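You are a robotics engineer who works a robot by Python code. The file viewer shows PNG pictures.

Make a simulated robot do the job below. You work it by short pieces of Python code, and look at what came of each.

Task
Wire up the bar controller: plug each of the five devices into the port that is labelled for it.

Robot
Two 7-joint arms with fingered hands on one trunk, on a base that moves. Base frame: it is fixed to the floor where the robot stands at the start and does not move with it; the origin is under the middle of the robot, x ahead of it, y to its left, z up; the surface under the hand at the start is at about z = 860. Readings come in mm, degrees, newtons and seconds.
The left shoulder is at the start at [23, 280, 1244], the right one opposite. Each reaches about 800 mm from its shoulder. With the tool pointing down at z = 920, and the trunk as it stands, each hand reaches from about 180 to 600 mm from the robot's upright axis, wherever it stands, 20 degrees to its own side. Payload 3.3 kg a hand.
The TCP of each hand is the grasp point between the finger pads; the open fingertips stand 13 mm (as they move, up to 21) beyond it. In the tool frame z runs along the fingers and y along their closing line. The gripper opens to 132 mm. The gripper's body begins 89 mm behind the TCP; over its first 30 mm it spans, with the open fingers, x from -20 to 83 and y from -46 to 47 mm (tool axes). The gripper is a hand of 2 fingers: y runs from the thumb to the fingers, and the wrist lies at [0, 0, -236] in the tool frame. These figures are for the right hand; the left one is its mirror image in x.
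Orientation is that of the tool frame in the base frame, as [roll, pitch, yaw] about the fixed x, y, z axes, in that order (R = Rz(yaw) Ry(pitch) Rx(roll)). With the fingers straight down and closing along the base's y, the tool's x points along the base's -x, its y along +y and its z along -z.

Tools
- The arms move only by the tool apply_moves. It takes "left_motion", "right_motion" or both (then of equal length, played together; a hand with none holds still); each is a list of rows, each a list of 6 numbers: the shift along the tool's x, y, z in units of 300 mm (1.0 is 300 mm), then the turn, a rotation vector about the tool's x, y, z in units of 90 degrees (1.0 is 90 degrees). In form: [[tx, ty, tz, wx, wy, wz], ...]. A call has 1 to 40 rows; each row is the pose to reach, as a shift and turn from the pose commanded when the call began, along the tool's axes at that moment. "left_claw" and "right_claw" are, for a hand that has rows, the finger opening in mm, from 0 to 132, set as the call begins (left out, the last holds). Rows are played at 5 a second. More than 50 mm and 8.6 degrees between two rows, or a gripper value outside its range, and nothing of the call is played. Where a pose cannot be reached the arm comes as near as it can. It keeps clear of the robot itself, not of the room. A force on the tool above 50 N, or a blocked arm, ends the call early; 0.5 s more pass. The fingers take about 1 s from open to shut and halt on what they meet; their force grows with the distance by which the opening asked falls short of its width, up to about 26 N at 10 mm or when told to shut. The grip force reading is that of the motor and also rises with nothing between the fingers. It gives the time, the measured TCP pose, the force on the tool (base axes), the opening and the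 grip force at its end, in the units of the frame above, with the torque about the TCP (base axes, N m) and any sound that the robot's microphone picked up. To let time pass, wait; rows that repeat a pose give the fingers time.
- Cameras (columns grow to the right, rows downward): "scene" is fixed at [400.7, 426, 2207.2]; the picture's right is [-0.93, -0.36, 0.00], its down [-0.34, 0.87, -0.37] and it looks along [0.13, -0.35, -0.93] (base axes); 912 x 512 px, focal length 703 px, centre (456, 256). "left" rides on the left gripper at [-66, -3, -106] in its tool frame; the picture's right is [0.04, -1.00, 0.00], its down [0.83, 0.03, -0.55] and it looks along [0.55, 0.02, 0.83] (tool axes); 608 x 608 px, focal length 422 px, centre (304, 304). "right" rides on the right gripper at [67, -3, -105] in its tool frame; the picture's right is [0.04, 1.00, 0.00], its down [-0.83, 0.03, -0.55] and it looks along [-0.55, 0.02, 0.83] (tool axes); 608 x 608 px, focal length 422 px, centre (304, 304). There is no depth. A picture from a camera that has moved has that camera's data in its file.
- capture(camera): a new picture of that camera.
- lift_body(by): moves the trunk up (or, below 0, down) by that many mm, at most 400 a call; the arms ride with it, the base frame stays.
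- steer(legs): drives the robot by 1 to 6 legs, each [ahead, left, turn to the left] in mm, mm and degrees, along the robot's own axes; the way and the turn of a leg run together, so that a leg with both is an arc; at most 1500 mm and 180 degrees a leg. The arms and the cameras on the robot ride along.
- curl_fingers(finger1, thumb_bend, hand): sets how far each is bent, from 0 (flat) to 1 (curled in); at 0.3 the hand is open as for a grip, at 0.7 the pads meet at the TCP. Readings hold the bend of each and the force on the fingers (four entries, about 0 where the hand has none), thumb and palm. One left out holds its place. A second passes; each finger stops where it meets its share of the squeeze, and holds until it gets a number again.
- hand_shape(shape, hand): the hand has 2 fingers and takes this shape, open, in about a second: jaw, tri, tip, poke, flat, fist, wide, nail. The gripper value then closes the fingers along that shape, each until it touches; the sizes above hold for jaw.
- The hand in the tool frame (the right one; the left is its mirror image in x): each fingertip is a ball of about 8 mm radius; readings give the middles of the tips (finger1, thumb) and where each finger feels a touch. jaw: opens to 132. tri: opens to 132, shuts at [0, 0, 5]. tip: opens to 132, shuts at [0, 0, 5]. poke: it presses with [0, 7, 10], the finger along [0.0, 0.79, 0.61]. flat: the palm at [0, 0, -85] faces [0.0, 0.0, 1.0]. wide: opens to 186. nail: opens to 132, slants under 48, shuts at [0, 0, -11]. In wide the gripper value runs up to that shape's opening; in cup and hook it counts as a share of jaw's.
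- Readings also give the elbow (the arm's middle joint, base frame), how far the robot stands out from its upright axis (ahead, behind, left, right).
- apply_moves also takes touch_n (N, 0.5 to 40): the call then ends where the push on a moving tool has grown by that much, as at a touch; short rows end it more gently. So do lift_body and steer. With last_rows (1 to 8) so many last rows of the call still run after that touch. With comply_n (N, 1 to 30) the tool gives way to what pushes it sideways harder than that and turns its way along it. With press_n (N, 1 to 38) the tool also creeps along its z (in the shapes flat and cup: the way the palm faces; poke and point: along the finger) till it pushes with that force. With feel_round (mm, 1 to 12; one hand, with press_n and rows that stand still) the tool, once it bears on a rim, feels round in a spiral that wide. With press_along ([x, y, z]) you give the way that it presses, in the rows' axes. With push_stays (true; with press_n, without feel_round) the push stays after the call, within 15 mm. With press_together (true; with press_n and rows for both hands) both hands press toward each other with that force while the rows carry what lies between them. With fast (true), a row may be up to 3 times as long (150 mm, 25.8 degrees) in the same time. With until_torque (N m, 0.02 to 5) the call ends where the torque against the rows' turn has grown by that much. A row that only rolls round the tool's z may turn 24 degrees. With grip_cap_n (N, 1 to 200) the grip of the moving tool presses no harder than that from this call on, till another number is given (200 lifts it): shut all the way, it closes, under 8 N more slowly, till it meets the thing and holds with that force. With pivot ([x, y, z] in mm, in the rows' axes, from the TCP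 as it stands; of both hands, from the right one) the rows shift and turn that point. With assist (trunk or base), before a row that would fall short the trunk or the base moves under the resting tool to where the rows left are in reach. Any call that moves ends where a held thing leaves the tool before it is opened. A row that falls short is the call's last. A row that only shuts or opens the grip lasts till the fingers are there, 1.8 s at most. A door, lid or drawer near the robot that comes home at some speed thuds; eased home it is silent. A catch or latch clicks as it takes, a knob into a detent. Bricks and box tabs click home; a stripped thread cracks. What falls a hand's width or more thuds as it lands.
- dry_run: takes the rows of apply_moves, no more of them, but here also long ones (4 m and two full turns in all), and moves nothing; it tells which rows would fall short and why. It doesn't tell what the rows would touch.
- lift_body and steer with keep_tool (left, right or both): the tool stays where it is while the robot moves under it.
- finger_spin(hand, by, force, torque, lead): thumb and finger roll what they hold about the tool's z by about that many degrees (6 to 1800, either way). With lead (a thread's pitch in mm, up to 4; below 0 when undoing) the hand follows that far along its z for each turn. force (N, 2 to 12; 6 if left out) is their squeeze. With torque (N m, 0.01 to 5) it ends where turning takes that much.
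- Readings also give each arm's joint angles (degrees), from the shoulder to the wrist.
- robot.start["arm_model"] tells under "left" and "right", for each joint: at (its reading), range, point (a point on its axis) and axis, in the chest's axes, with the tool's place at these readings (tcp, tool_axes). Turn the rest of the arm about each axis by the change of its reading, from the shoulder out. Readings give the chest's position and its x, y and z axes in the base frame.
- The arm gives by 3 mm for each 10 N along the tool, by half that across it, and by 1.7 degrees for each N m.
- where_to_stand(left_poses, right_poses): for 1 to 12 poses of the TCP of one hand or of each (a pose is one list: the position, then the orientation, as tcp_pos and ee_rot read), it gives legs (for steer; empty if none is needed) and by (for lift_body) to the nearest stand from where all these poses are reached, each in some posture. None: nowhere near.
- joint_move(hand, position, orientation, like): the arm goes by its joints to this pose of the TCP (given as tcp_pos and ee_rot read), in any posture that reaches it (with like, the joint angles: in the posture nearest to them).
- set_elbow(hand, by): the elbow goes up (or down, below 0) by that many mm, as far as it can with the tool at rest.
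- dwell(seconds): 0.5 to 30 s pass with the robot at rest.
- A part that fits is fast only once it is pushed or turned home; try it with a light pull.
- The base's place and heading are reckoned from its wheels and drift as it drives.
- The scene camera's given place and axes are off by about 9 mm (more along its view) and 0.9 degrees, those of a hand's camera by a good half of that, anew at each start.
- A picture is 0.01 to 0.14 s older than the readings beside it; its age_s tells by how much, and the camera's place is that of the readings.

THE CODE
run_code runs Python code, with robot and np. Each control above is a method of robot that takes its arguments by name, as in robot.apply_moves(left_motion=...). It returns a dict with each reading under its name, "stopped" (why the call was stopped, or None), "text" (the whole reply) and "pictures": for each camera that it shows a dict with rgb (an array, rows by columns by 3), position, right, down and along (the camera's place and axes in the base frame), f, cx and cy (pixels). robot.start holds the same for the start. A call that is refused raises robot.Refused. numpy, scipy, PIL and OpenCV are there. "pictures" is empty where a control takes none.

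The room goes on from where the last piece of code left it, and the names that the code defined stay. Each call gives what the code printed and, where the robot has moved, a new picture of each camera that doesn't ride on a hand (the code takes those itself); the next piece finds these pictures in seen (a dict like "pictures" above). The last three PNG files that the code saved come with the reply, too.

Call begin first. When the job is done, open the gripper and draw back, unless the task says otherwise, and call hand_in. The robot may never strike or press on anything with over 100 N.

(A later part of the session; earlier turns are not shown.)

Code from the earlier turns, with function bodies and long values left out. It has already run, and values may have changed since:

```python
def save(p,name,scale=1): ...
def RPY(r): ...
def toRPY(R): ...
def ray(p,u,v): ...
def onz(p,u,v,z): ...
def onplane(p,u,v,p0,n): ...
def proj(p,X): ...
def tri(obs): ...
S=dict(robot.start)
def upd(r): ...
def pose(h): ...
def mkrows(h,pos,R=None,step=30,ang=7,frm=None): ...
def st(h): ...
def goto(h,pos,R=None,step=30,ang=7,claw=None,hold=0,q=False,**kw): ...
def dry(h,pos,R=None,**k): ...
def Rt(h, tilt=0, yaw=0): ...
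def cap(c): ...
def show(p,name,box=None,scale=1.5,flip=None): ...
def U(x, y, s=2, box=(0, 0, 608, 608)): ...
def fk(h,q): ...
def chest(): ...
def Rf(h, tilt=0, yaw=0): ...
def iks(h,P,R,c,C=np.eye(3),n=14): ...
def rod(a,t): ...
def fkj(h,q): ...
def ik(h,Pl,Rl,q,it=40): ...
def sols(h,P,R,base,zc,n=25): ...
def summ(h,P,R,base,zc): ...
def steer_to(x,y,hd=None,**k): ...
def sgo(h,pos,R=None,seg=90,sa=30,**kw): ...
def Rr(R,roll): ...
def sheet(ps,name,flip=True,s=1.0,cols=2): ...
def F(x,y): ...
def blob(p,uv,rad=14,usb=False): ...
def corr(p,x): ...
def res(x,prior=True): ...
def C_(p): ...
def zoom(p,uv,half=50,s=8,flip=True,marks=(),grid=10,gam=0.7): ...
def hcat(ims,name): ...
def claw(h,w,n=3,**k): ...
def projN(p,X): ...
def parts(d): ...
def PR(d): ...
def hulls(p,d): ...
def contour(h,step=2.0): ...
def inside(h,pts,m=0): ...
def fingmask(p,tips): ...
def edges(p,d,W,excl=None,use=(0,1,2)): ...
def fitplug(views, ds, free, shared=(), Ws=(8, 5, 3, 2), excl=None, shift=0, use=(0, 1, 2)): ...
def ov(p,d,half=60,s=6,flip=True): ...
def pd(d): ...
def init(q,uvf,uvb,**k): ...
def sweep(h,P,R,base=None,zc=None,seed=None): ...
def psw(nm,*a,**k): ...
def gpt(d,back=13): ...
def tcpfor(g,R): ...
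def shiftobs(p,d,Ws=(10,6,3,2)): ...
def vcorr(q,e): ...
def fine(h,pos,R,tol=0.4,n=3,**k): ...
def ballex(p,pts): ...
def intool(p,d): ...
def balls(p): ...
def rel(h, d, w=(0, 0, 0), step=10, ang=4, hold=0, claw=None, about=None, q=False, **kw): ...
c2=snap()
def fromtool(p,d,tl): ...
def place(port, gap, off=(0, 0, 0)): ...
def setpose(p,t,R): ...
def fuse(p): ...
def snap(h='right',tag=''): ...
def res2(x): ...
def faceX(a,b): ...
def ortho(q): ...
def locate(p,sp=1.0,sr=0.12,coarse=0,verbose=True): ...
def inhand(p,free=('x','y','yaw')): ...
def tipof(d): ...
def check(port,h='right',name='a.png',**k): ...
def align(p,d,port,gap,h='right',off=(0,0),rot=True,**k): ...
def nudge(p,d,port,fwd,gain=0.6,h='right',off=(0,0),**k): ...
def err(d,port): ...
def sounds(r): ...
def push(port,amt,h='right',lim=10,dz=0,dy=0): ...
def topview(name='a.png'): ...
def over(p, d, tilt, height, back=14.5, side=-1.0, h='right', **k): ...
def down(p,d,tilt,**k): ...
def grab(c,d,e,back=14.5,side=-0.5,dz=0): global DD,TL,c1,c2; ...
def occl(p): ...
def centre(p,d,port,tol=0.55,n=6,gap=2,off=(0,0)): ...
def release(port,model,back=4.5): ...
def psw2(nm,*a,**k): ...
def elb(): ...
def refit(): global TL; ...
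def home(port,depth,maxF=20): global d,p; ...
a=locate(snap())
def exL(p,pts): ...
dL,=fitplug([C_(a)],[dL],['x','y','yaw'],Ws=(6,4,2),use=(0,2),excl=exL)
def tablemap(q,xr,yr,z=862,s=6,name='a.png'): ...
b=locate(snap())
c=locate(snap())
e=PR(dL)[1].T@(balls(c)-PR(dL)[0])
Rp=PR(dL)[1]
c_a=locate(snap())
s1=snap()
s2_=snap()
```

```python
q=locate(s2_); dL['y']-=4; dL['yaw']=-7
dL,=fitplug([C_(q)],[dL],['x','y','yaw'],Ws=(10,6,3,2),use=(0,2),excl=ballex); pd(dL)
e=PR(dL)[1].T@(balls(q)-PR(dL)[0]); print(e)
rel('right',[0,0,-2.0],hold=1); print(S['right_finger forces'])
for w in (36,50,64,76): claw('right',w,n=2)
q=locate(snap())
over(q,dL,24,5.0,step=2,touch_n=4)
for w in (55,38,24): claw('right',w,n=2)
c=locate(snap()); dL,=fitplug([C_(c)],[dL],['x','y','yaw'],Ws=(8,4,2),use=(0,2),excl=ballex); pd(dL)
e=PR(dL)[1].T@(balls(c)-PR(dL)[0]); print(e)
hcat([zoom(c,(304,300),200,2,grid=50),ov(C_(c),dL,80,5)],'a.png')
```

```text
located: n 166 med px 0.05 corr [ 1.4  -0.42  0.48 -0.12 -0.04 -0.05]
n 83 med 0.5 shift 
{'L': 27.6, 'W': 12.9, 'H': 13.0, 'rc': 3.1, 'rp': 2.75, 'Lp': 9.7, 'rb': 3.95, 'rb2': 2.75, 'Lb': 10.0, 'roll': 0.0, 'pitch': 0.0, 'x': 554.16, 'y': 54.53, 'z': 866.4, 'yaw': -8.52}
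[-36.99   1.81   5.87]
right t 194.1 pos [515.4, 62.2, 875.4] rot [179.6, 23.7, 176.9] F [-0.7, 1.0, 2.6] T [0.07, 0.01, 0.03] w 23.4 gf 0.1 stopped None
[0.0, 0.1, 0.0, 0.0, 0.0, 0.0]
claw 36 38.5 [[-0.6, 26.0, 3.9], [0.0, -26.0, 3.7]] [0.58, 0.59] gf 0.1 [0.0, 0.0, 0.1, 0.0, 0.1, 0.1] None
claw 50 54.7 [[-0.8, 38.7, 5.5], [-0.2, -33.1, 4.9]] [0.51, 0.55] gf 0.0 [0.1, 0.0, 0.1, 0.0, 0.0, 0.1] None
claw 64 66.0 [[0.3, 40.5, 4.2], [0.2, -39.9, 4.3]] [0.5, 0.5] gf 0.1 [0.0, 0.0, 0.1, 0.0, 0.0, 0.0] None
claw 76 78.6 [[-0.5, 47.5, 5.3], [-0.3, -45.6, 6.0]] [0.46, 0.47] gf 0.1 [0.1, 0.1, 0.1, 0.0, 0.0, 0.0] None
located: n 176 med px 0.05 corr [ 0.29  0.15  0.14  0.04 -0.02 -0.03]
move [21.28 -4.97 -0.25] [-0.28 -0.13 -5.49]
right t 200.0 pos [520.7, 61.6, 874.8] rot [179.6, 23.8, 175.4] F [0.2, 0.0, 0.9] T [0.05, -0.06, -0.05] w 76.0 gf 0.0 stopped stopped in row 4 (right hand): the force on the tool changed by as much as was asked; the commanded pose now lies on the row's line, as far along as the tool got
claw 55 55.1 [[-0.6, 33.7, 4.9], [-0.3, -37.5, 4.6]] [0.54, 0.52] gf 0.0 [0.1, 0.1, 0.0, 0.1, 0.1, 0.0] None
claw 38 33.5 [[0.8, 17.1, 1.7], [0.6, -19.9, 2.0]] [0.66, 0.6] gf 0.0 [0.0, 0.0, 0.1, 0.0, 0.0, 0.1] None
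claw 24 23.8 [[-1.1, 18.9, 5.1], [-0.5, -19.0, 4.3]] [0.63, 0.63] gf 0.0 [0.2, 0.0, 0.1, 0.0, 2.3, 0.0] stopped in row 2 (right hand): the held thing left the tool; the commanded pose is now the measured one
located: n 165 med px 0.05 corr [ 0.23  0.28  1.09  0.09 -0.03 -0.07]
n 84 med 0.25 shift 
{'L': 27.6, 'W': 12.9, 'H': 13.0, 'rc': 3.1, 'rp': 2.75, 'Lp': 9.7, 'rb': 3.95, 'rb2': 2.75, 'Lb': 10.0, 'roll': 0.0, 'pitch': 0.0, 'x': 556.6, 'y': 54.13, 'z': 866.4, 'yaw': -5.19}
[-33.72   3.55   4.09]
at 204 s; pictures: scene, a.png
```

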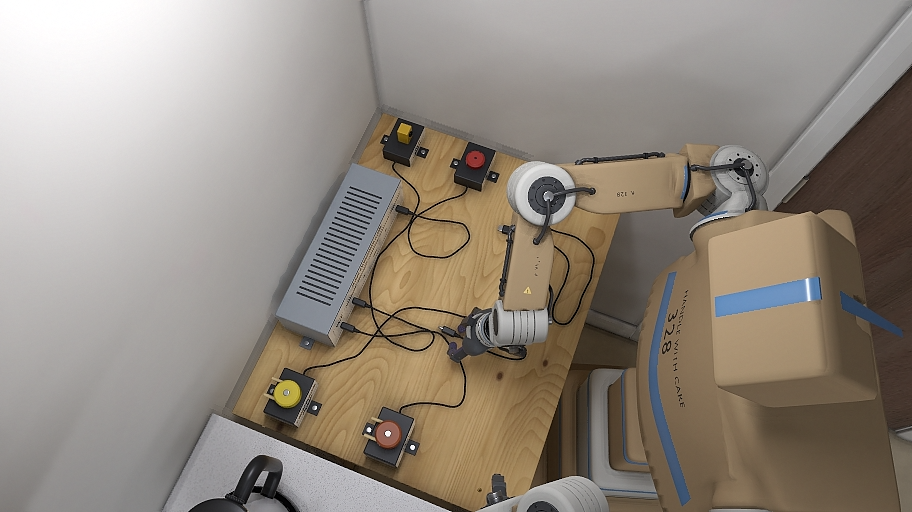

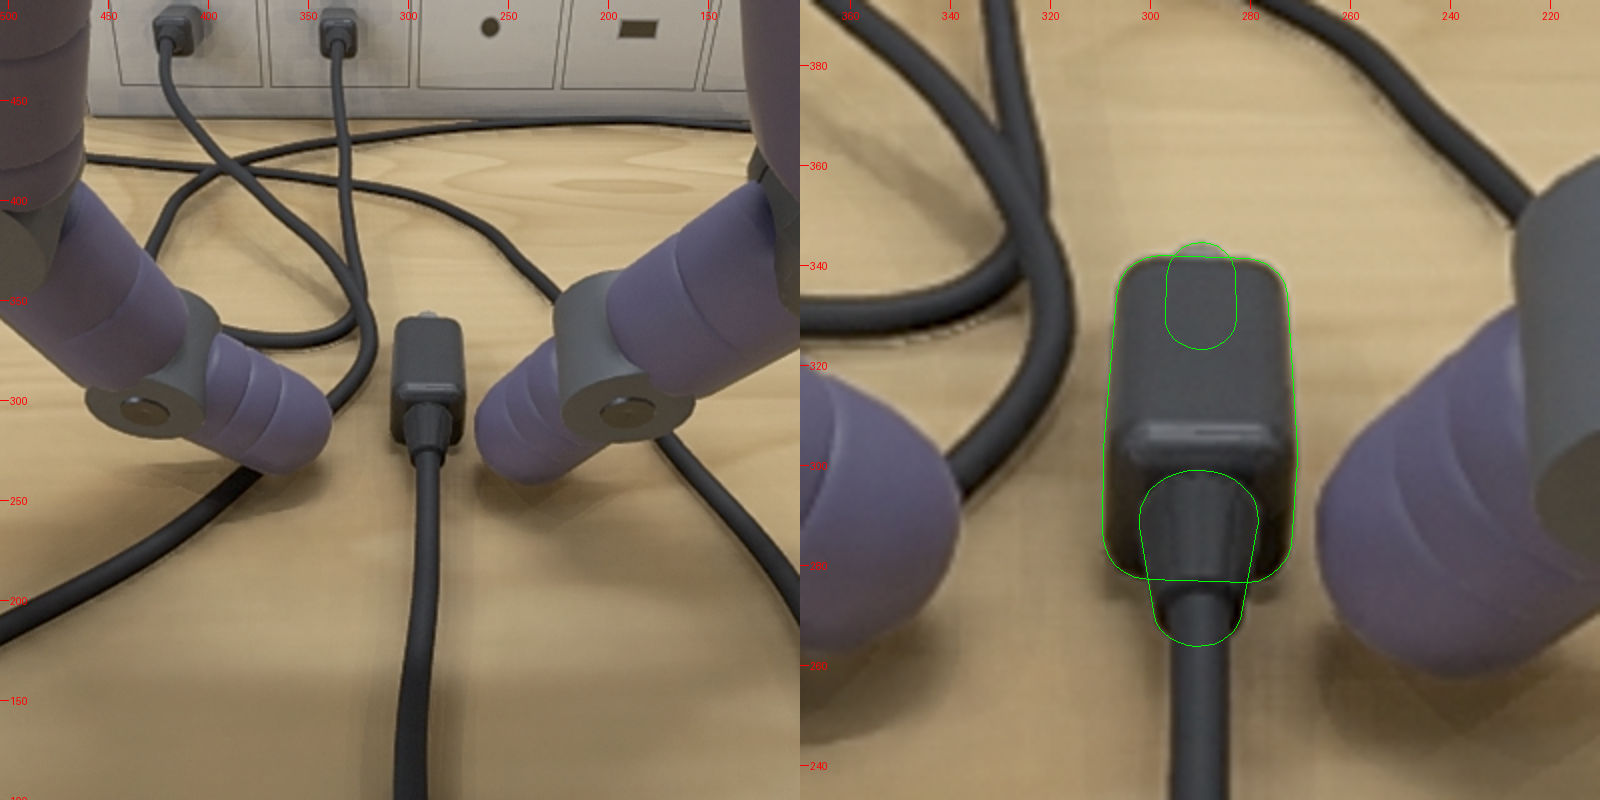

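```python
rel('right',[0,0,1.2],hold=1)
claw('right',45,n=3); claw('right',64,n=4)
q=locate(snap())
over(q,dL,24,5.4,step=2,touch_n=8)
claw('right',42,n=4); claw('right',26,n=4)
c=locate(snap()); dL,=fitplug([C_(c)],[dL],['x','y','yaw'],Ws=(8,4,2),use=(0,2),excl=ballex); pd(dL)
e=PR(dL)[1].T@(balls(c)-PR(dL)[0]); print(e)
hcat([zoom(c,(304,300),200,2,grid=50),ov(C_(c),dL,80,5)],'a.png')
```

```text
right t 205.3 pos [520.9, 60.4, 874.7] rot [179.9, 23.9, 175.2] F [0.1, 0.8, 1.9] T [-0.01, 0.0, -0.02] w 24.7 gf 0.0 stopped None
claw 45 46.1 [[0.1, 29.5, 5.6], [-0.1, -31.2, 4.0]] [0.57, 0.56] gf 0.1 [0.0, 0.1, 0.1, 0.0, 0.0, 0.0] None
claw 64 63.1 [[-0.4, 38.8, 4.7], [0.1, -39.8, 4.0]] [0.51, 0.5] gf 0.0 [0.0, 0.0, 0.0, 0.0, 0.1, 0.1] None
located: n 180 med px 0.05 corr [-0.19  0.01  0.56  0.01 -0.05 -0.06]
move [18.68 -5.78  0.99] [-0.16 -0.01 -0.38]
right t 210.5 pos [540.3, 52.5, 876.9] rot [180.0, 24.0, 174.6] F [-0.8, -1.3, 0.1] T [0.02, 0.02, -0.03] w 63.3 gf 0.0 stopped None
claw 42 40.3 [[0.0, 29.1, 5.2], [-0.4, -28.7, 5.1]] [0.57, 0.58] gf 0.1 [0.0, 0.1, 0.0, 0.0, 0.0, 0.0] None
claw 26 24.8 [[-0.1, 20.5, 4.9], [-0.1, -20.7, 4.6]] [0.63, 0.63] gf 0.0 [0.0, 0.0, 0.0, 0.0, 0.1, 0.0] None
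located: n 160 med px 0.04 corr [ 0.39 -0.17 -0.21 -0.04  0.   -0.02]
n 102 med 0.02 shift 
{'L': 27.6, 'W': 12.9, 'H': 13.0, 'rc': 3.1, 'rp': 2.75, 'Lp': 9.7, 'rb': 3.95, 'rb2': 2.75, 'Lb': 10.0, 'roll': 0.0, 'pitch': 0.0, 'x': 556.5, 'y': 54.33, 'z': 866.4, 'yaw': -4.89}
[-14.08  -2.74   5.85]
at 214 s; pictures: scene, a.png
```

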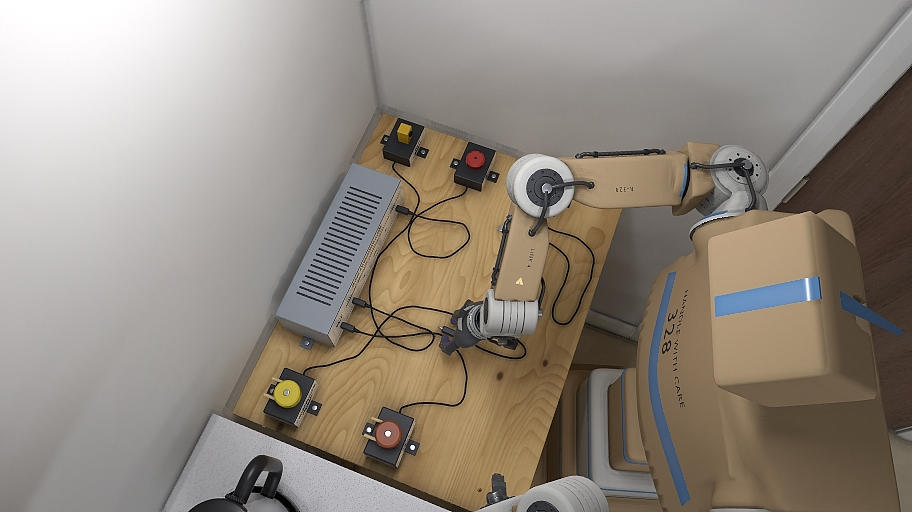

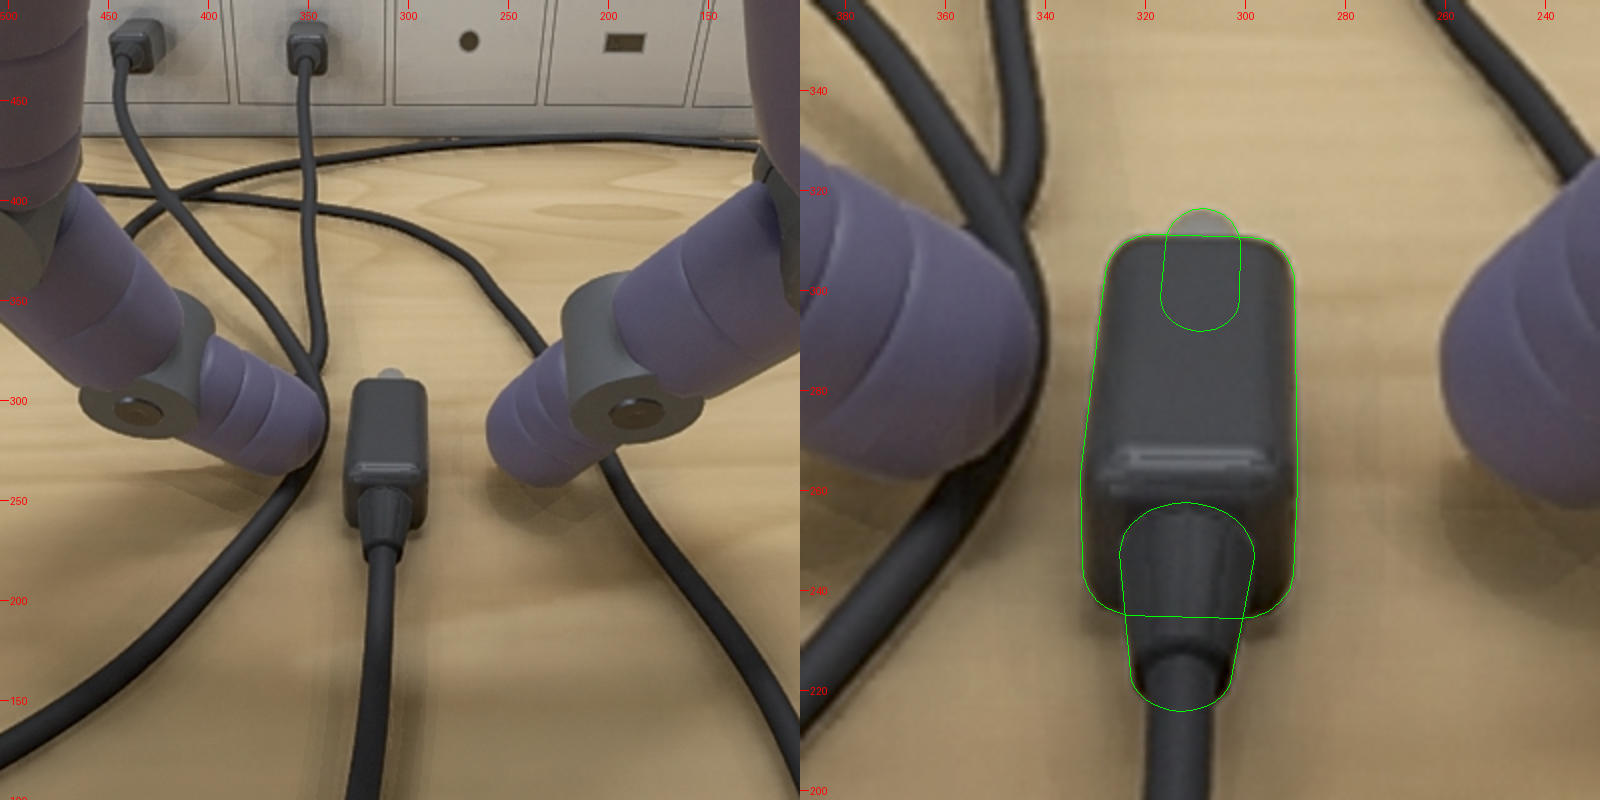

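```python
Rp=PR(dL)[1]
rel('right',Rp@[0,1.5,0]+[0,0,2.6],hold=2)
q=locate(snap()); print(Rp.T@(balls(q)-PR(dL)[0]))
claw('right',5,n=6); s1=snap()
rel('right',[-3,-2,8],step=2,hold=1); s2_=snap(); print(S['right_finger forces'])
hcat([zoom(s1,(304,280),100,4,grid=50),zoom(s2_,(304,280),100,4,grid=50)],'a.png')
```

```text
right t 214.2 pos [540.3, 55.3, 877.8] rot [179.9, 24.0, 174.6] F [1.3, 0.6, -0.1] T [0.0, -0.04, 0.03] w 24.8 gf 0.0 stopped None
located: n 165 med px 0.04 corr [ 0.25  0.24  0.76 -0.04 -0.01 -0.02]
[-13.91  -0.41   7.66]
claw 5 8.5 [[0.3, 11.9, 5.3], [-0.2, -12.1, 4.9]] [0.68, 0.67] gf 9.2 [9.3, 0.1, 0.1, 0.1, 9.2, 0.0] None
right t 217.8 pos [536.5, 54.1, 887.6] rot [179.9, 24.0, 174.6] F [-0.1, 0.7, -1.3] T [-0.02, -0.05, -0.02] w 8.4 gf 8.1 stopped None
[7.9, 0.0, 0.0, 0.0, 7.7, 0.0]
at 218 s; pictures: scene, a.png
```

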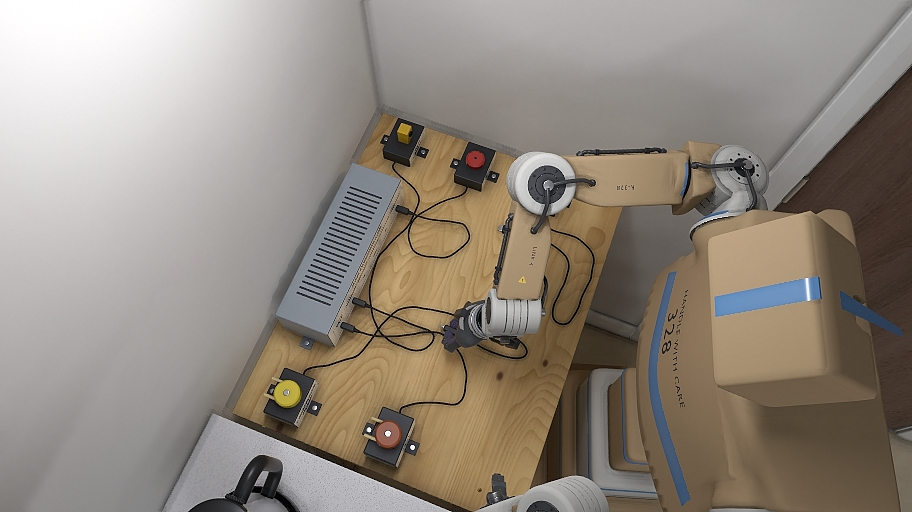

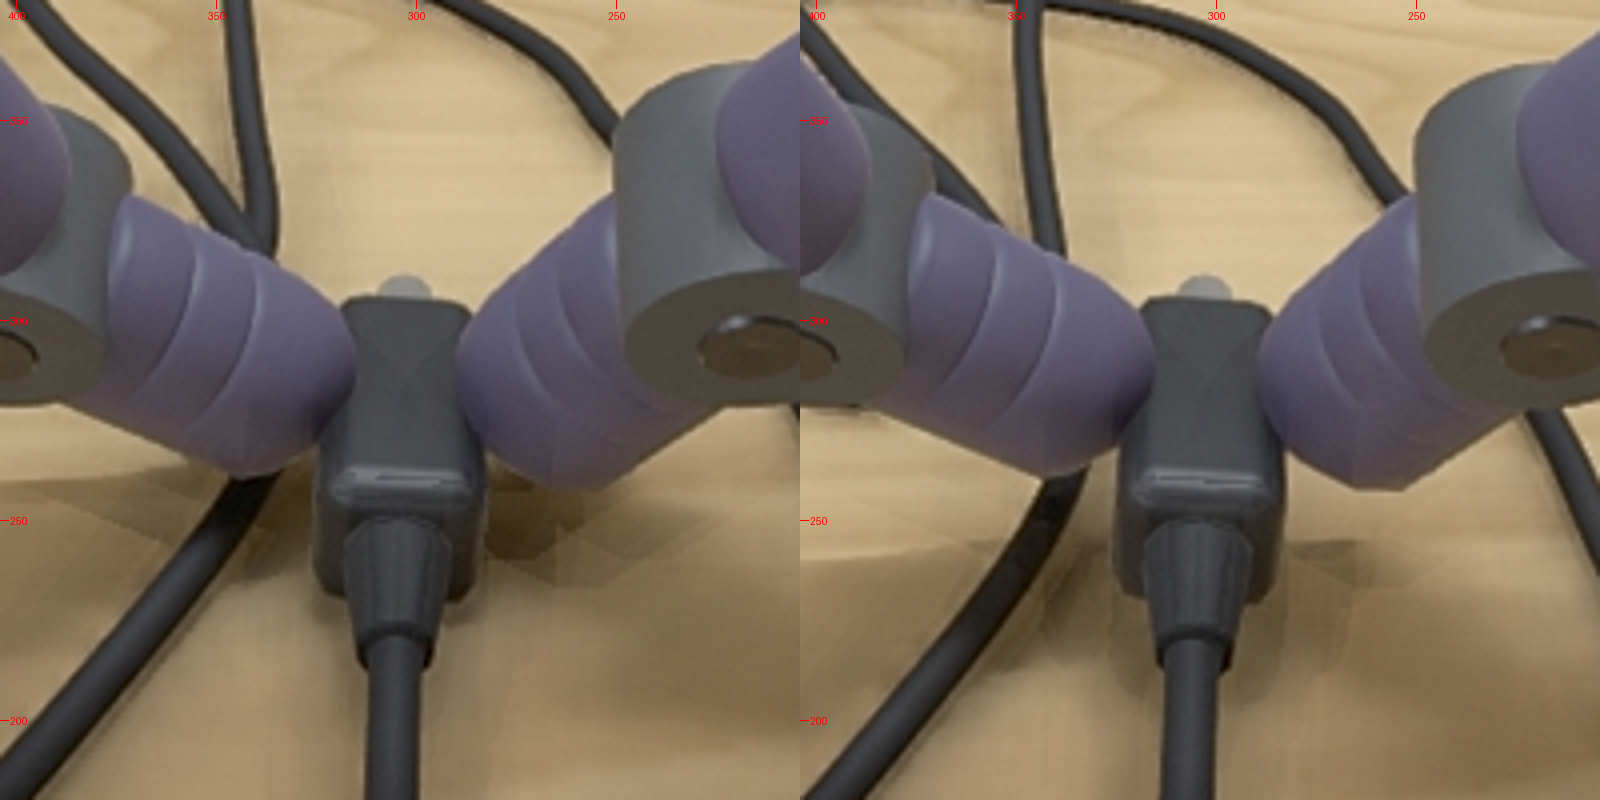

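```python
rel('right',[-35,3,-2],step=4,hold=1)
rel('right',[0,0,-9],step=1,touch_n=2.5)
claw('right',21,n=5)
c=locate(snap()); dL['x'],dL['y']=(balls(c)+PR(dL)[1]@[14,0.5,0])[:2]
dL,=fitplug([C_(c)],[dL],['x','y','yaw'],Ws=(10,6,3,2),use=(0,2),excl=ballex); pd(dL)
e=PR(dL)[1].T@(balls(c)-PR(dL)[0]); print(e)
hcat([zoom(c,(304,300),200,2,grid=50),ov(C_(c),dL,80,5)],'a.png')
```

```text
right t 219.9 pos [503.6, 57.2, 886.2] rot [179.9, 24.0, 174.6] F [-0.4, 0.6, -0.7] T [-0.01, 0.01, -0.01] w 8.4 gf 8.6 stopped None
right t 222.6 pos [501.7, 56.7, 876.7] rot [179.9, 24.0, 174.6] F [0.3, 1.3, 1.4] T [-0.02, 0.01, -0.03] w 9.1 gf 9.2 stopped stopped in row 10 (right hand): the force on the tool changed by as much as was asked; the commanded pose now lies on the row's line, as far along as the tool got
claw 21 20.5 [[0.4, 17.5, 5.4], [-0.4, -18.8, 5.1]] [0.64, 0.64] gf 0.0 [0.0, 0.0, 0.0, 0.0, 0.1, 0.0] None
located: n 180 med px 0.05 corr [ 0.33  0.4   0.9  -0.04 -0.04 -0.02]
n 80 med 0.5 shift 
{'L': 27.6, 'W': 12.9, 'H': 13.0, 'rc': 3.1, 'rp': 2.75, 'Lp': 9.7, 'rb': 3.95, 'rb2': 2.75, 'Lb': 10.0, 'roll': 0.0, 'pitch': 0.0, 'x': 523.52, 'y': 60.19, 'z': 866.4, 'yaw': 0.49}
[-19.39  -2.81   6.69]
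at 224 s; pictures: scene, a.png
```

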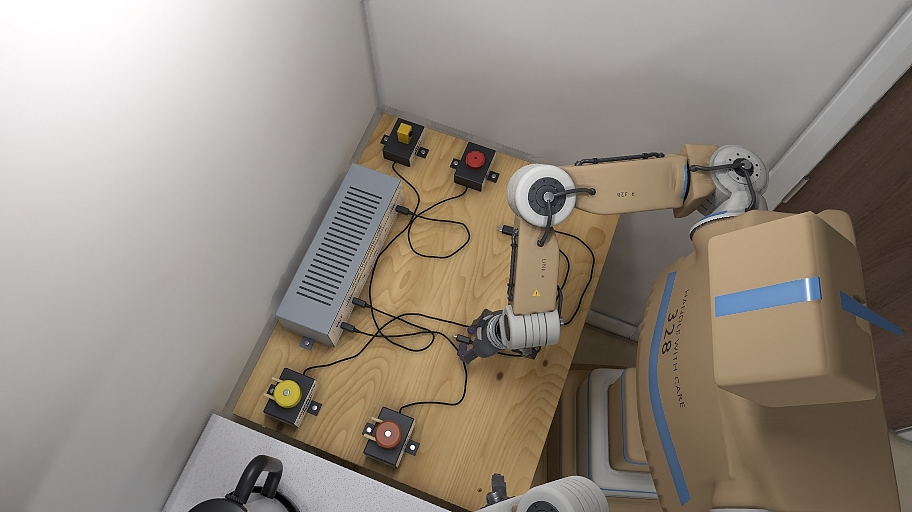

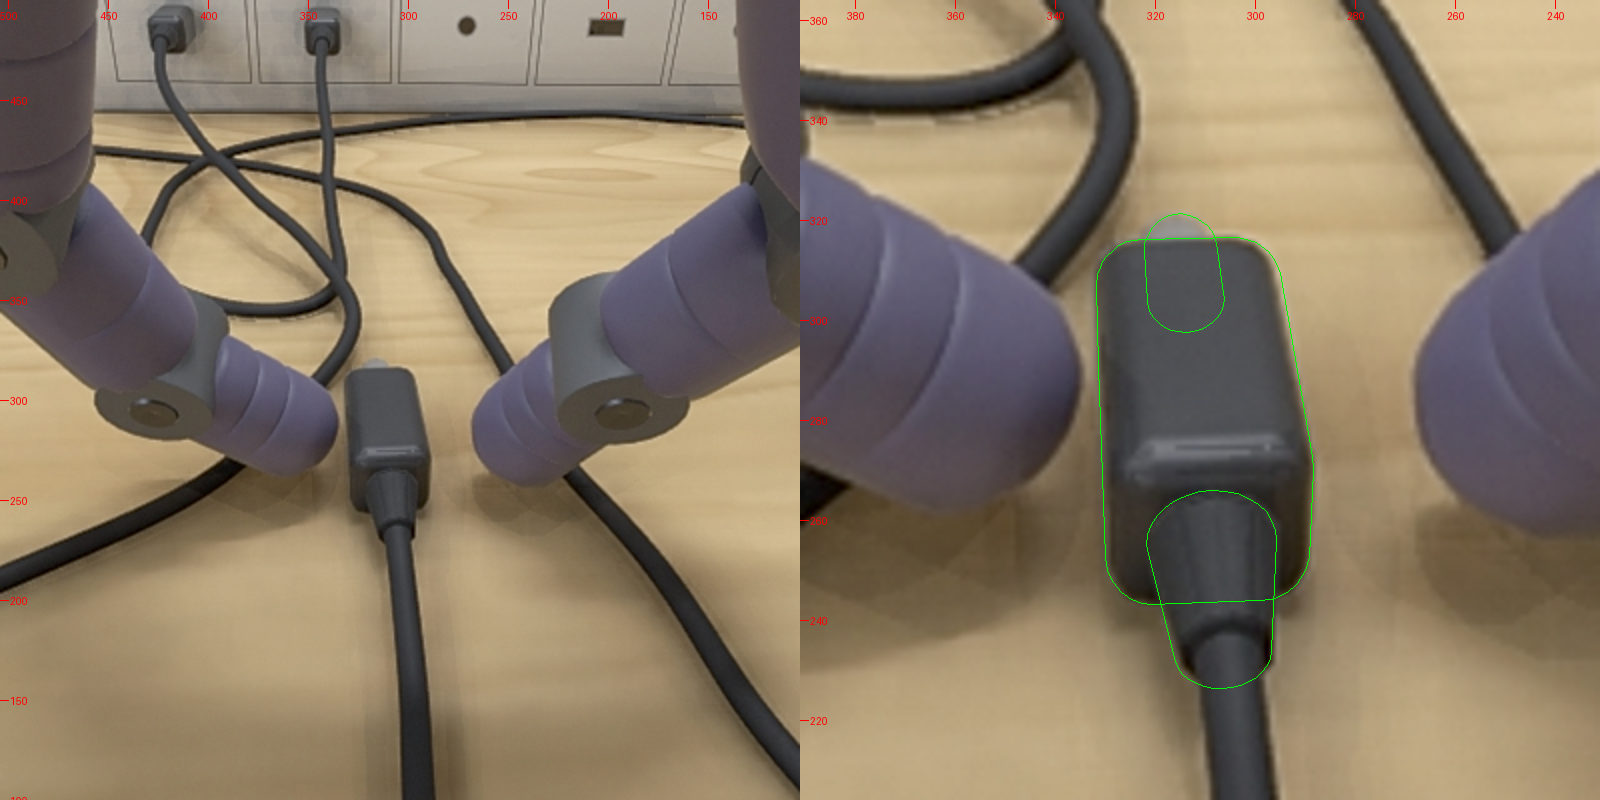

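```python
dL['yaw']=2.0; dL,=fitplug([C_(c)],[dL],['x','y','yaw'],Ws=(3,2,2),use=(0,2),excl=ballex); pd(dL)
over(c,dL,24,6.2,back=15,side=-0.7,step=2,hold=1)
b=locate(snap()); dL,=fitplug([C_(b)],[dL],['x','y','yaw'],Ws=(4,3,2),use=(0,2),excl=ballex); pd(dL)
c,dL,e=down(b,dL,24)
hcat([zoom(c,(304,300),200,2,grid=50),ov(C_(c),dL,80,5)],'a.png')
```

```text
n 78 med 0.28 shift 
{'L': 27.6, 'W': 12.9, 'H': 13.0, 'rc': 3.1, 'rp': 2.75, 'Lp': 9.7, 'rb': 3.95, 'rb2': 2.75, 'Lb': 10.0, 'roll': 0.0, 'pitch': 0.0, 'x': 523.57, 'y': 60.68, 'z': 866.4, 'yaw': 1.76}
move [ 4.44  2.05 -0.49] [-0.07  0.02  7.15]
right t 225.3 pos [506.7, 59.5, 878.6] rot [-179.8, 23.8, -178.0] F [-0.2, 0.7, -0.2] T [-0.01, 0.01, -0.05] w 20.5 gf 0.0 stopped None
located: n 143 med px 0.05 corr [ 0.57 -0.17  0.24  0.02 -0.01 -0.09]
n 95 med 0.05 shift 
{'L': 27.6, 'W': 12.9, 'H': 13.0, 'rc': 3.1, 'rp': 2.75, 'Lp': 9.7, 'rb': 3.95, 'rb2': 2.75, 'Lb': 10.0, 'roll': 0.0, 'pitch': 0.0, 'x': 523.99, 'y': 60.25, 'z': 866.4, 'yaw': 1.52}
move [ 0.65 -0.35 -8.55] [ 0.2  -0.14 -0.32]
right t 226.7 pos [507.9, 59.1, 874.9] rot [-179.8, 23.8, -178.1] F [0.5, -0.8, 1.3] T [0.01, 0.04, 0.0] w 21.4 gf 0.0 stopped stopped in row 4 (right hand): the force on the tool changed by as much as was asked; the commanded pose now lies on the row's line, as far along as the tool got
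located: n 143 med px 0.05 corr [-0.12 -0.46  0.1  -0.04 -0.02 -0.05]
n 98 med 0.24 shift 
{'L': 27.6, 'W': 12.9, 'H': 13.0, 'rc': 3.1, 'rp': 2.75, 'Lp': 9.7, 'rb': 3.95, 'rb2': 2.75, 'Lb': 10.0, 'roll': 0.0, 'pitch': 0.0, 'x': 523.99, 'y': 60.5, 'z': 866.4, 'yaw': 1.54}
tips rel. to plug front [-14.36  -0.66   4.37] ball bottom 862.77091585603 [0.1, 0.0, 0.0, 0.1, 0.9, 0.0]
at 227 s; pictures: scene, a.png
```

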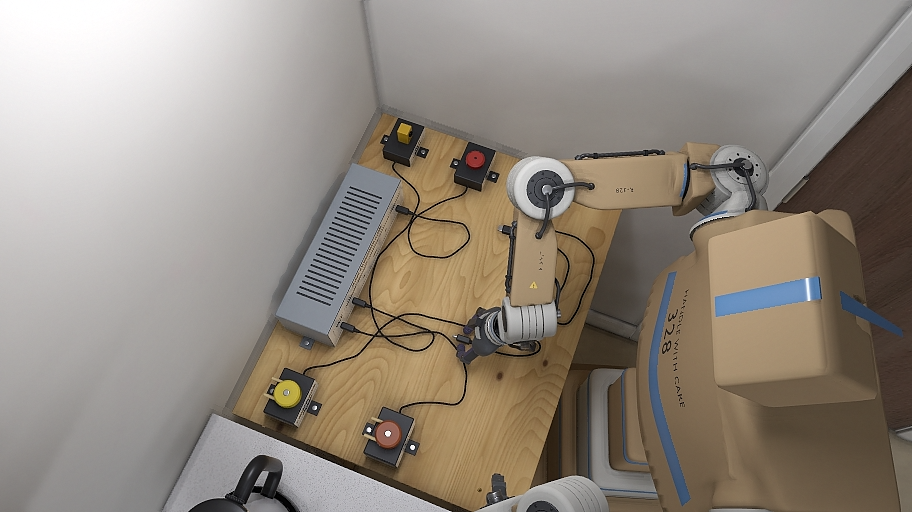

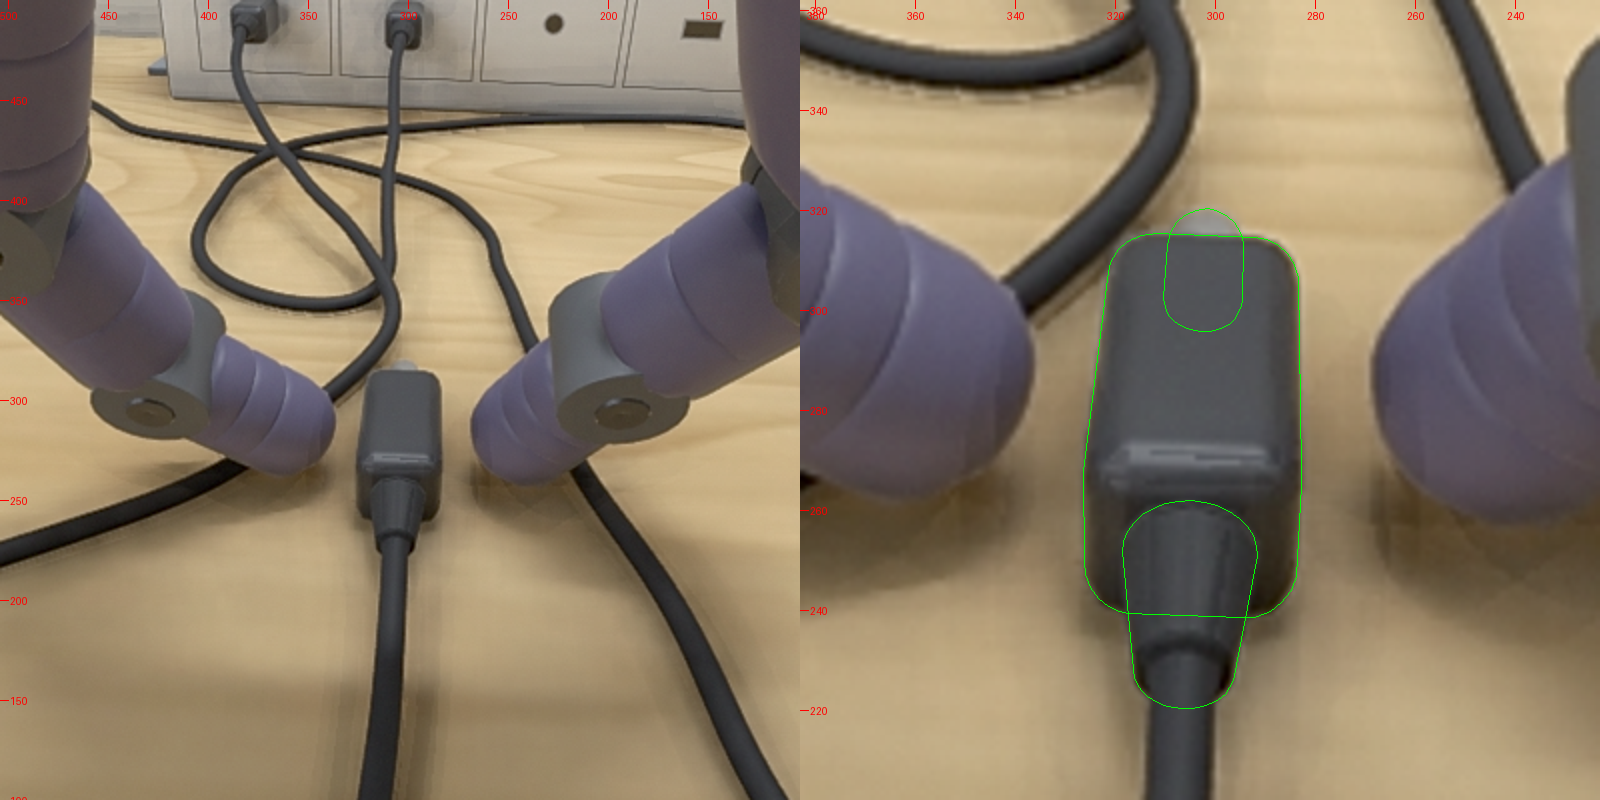

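```python
grab(c,dL,e); refit(); show(c2,'b.png',flip=True)
```

```text
right t 227.2 pos [507.2, 58.8, 875.0] rot [-179.8, 23.9, -178.1] F [0.2, -0.3, 0.8] T [0.0, 0.01, 0.0] w 21.5 gf 0.0 stopped None
claw 0 10.3 [[0.4, 11.8, 5.3], [-0.2, -11.9, 4.1]] [0.68, 0.67] gf 11.5 [10.5, 0.1, 0.0, 0.0, 10.3, 0.0] None
located: n 134 med px 0.05 corr [-0.12  0.08  0.53  0.07 -0.03 -0.03]
n 33 med 0.25 shift 
{'L': 27.6, 'W': 12.9, 'H': 13.0, 'rc': 3.1, 'rp': 2.75, 'Lp': 9.7, 'rb': 3.95, 'rb2': 2.75, 'Lb': 10.0, 'roll': 0.0, 'pitch': 0.0, 'x': 524.48, 'y': 59.62, 'z': 866.4, 'yaw': 1.31}
TL [-12.58   0.38  15.12] [ 179.94  -23.77 -179.46]
right t 229.7 pos [509.3, 58.6, 886.2] rot [-179.7, 23.8, -178.1] F [-0.8, -0.6, -0.6] T [0.0, 0.0, -0.01] w 10.3 gf 11.7 stopped None
right t 231.1 pos [525.1, 58.2, 909.1] rot [-179.8, 23.8, -178.0] F [0.2, 0.1, -0.1] T [-0.01, -0.03, 0.0] w 10.3 gf 11.6 stopped None
[10.3, 0.1, 0.0, 0.0, 10.3, 0.1]
n 33 med 0.2 shift 
866.4846299335946 [-12.5    0.4   14.99] [ 179.95  -23.77 -179.47]
n 45 med 0.23 shift 
901.1470301241624 [-12.17   0.27  14.34] [-179.96  -23.77 -179.7 ]
TL [-12.35   0.33  14.69]
at 231 s; pictures: scene, a.png, b.png
```

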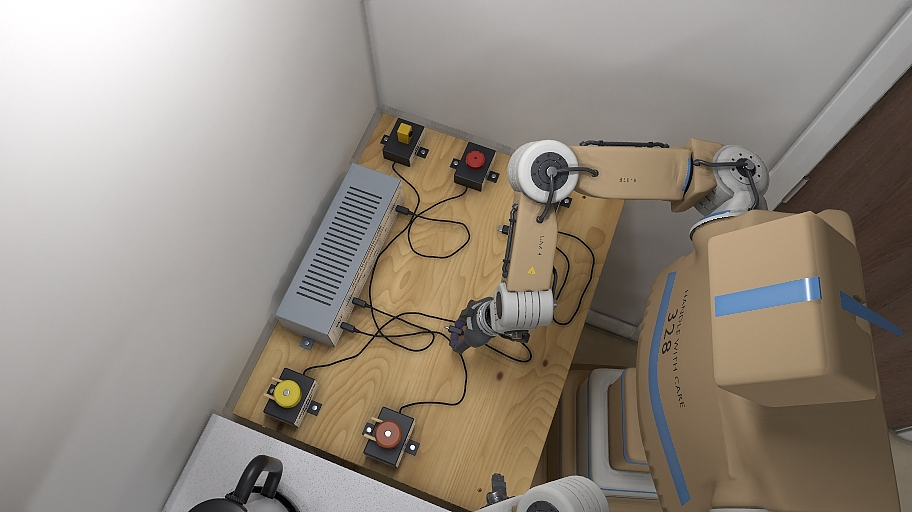

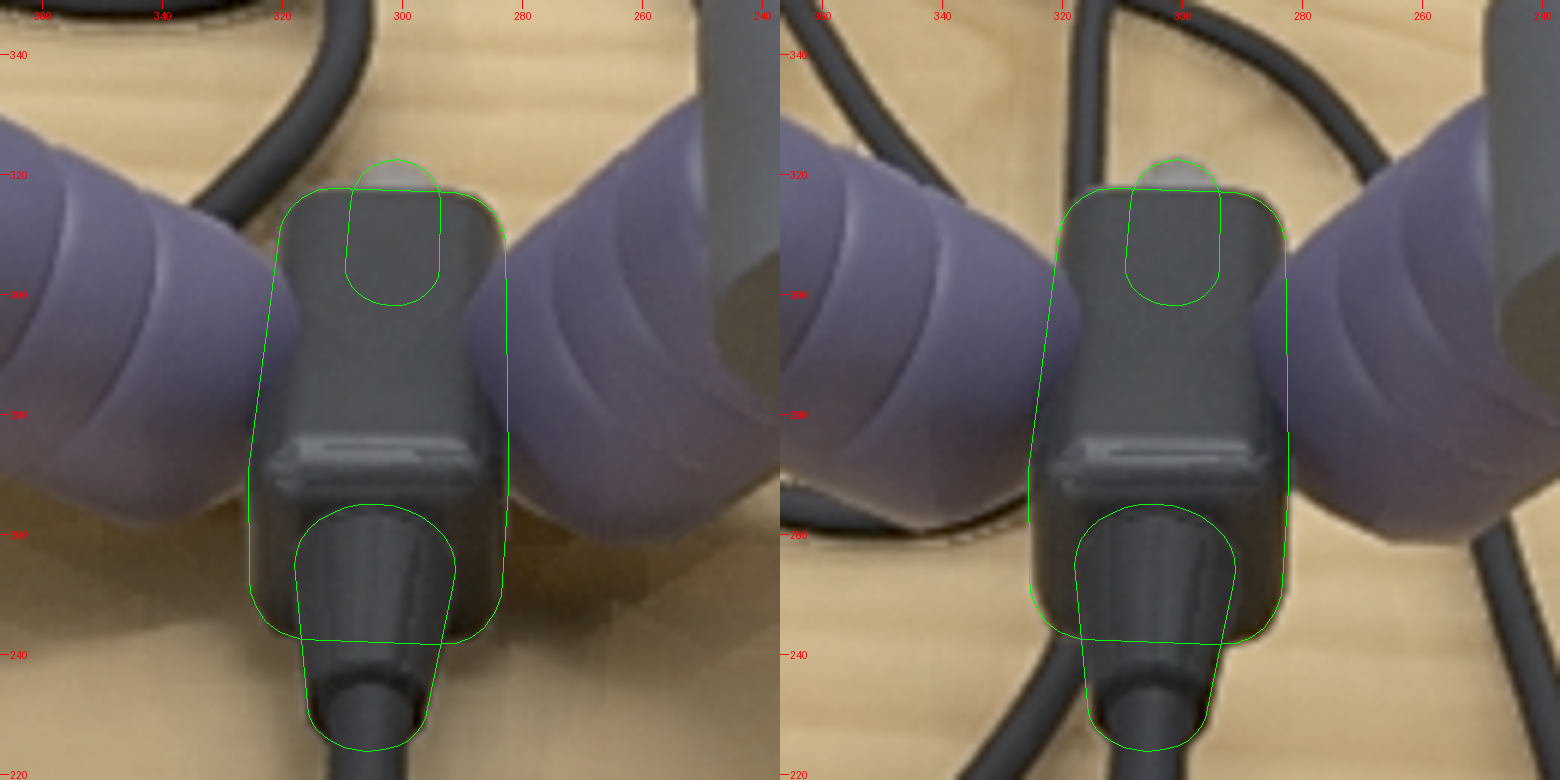

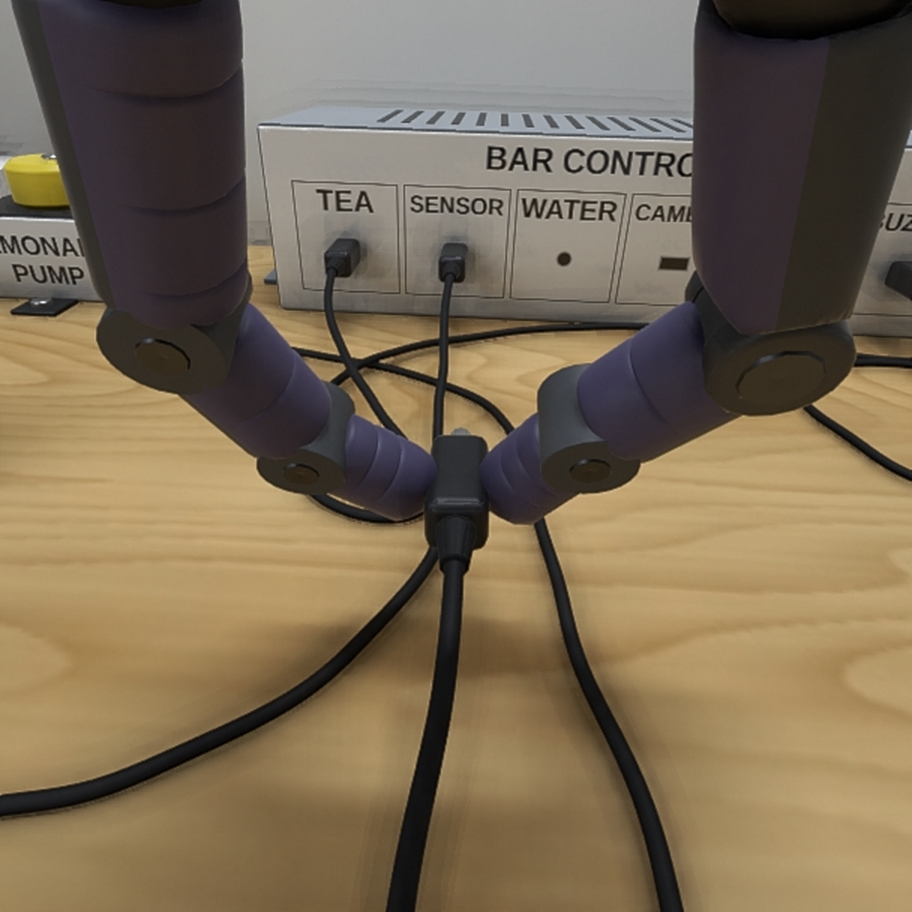

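```python
P,R=place('LEMONADE',18); P2,_=place('LEMONADE',-12); dry('right',P2,R)
ok=sgo('right',[620,0,918],R,step=12,seg=200) and sgo('right',[670,-88,912],R,step=10,seg=200) and sgo('right',P,R,step=8)
if ok:
    p,d=check('LEMONADE'); align(p,d,'LEMONADE',4); p,d=check('LEMONADE'); show(p,'b.png',flip=True); elb()
```

```text
every row is in reach
right fingertips at the last pose, as now bent (base frame): [[723.0, -79.0, 899.0], [722.0, -103.0, 900.0]]
right [616.8, 0.7, 918.8] [-179.8, 24.0, -179.5] elbow [471.0, -172.6, 1297.7] q [102.8, 13.3, -123.0, 91.0, -61.5, -12.9, 94.4]
right [670.2, -88.7, 909.8] [-179.8, 23.9, -180.0] elbow [473.8, -251.4, 1288.7] q [102.3, 28.5, -124.4, 88.4, -56.2, -12.7, 77.0]
right [692.8, -90.0, 903.9] [179.9, 23.5, 179.7] elbow [472.1, -243.1, 1275.1] q [100.3, 27.6, -123.6, 80.5, -54.5, -9.5, 71.4]
located: n 62 med px 0.07 corr [ 0.04 -0.03  0.49 -0.03  0.03 -0.  ]
n 45 med 0.22 shift 
in-hand change {'x': np.float64(-0.06), 'y': np.float64(-0.1), 'yaw': np.float64(-0.04)}
tip rel. to port (depth, left, up) [-17.34   0.91   1.87] roll,pitch,yaw err [ 0.32  0.24 -0.32]
move [13.33 -0.95 -1.87] turn [-0.32 -0.23  0.32]
right t 239.2 pos [705.6, -91.6, 902.5] rot [-179.7, 23.8, 179.9] F [0.0, 0.9, -0.1] T [-0.02, 0.01, 0.04] w 10.4 gf 11.6 stopped None
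located: n 54 med px 0.08 corr [-0.08  0.61 -0.42  0.06  0.04  0.01]
n 40 med 0.13 shift 
in-hand change {'x': np.float64(-0.12), 'y': np.float64(-0.04), 'yaw': np.float64(0.02)}
tip rel. to port (depth, left, up) [-5.16 -0.59 -0.63] roll,pitch,yaw err [-0.11  0.05 -0.26]
elbow [473.9, -236.2, 1272.9] q [99.4, 26.3, -124.0, 76.2, -53.8, -8.1, 69.1]
at 239 s; pictures: scene, a.png, b.png
```

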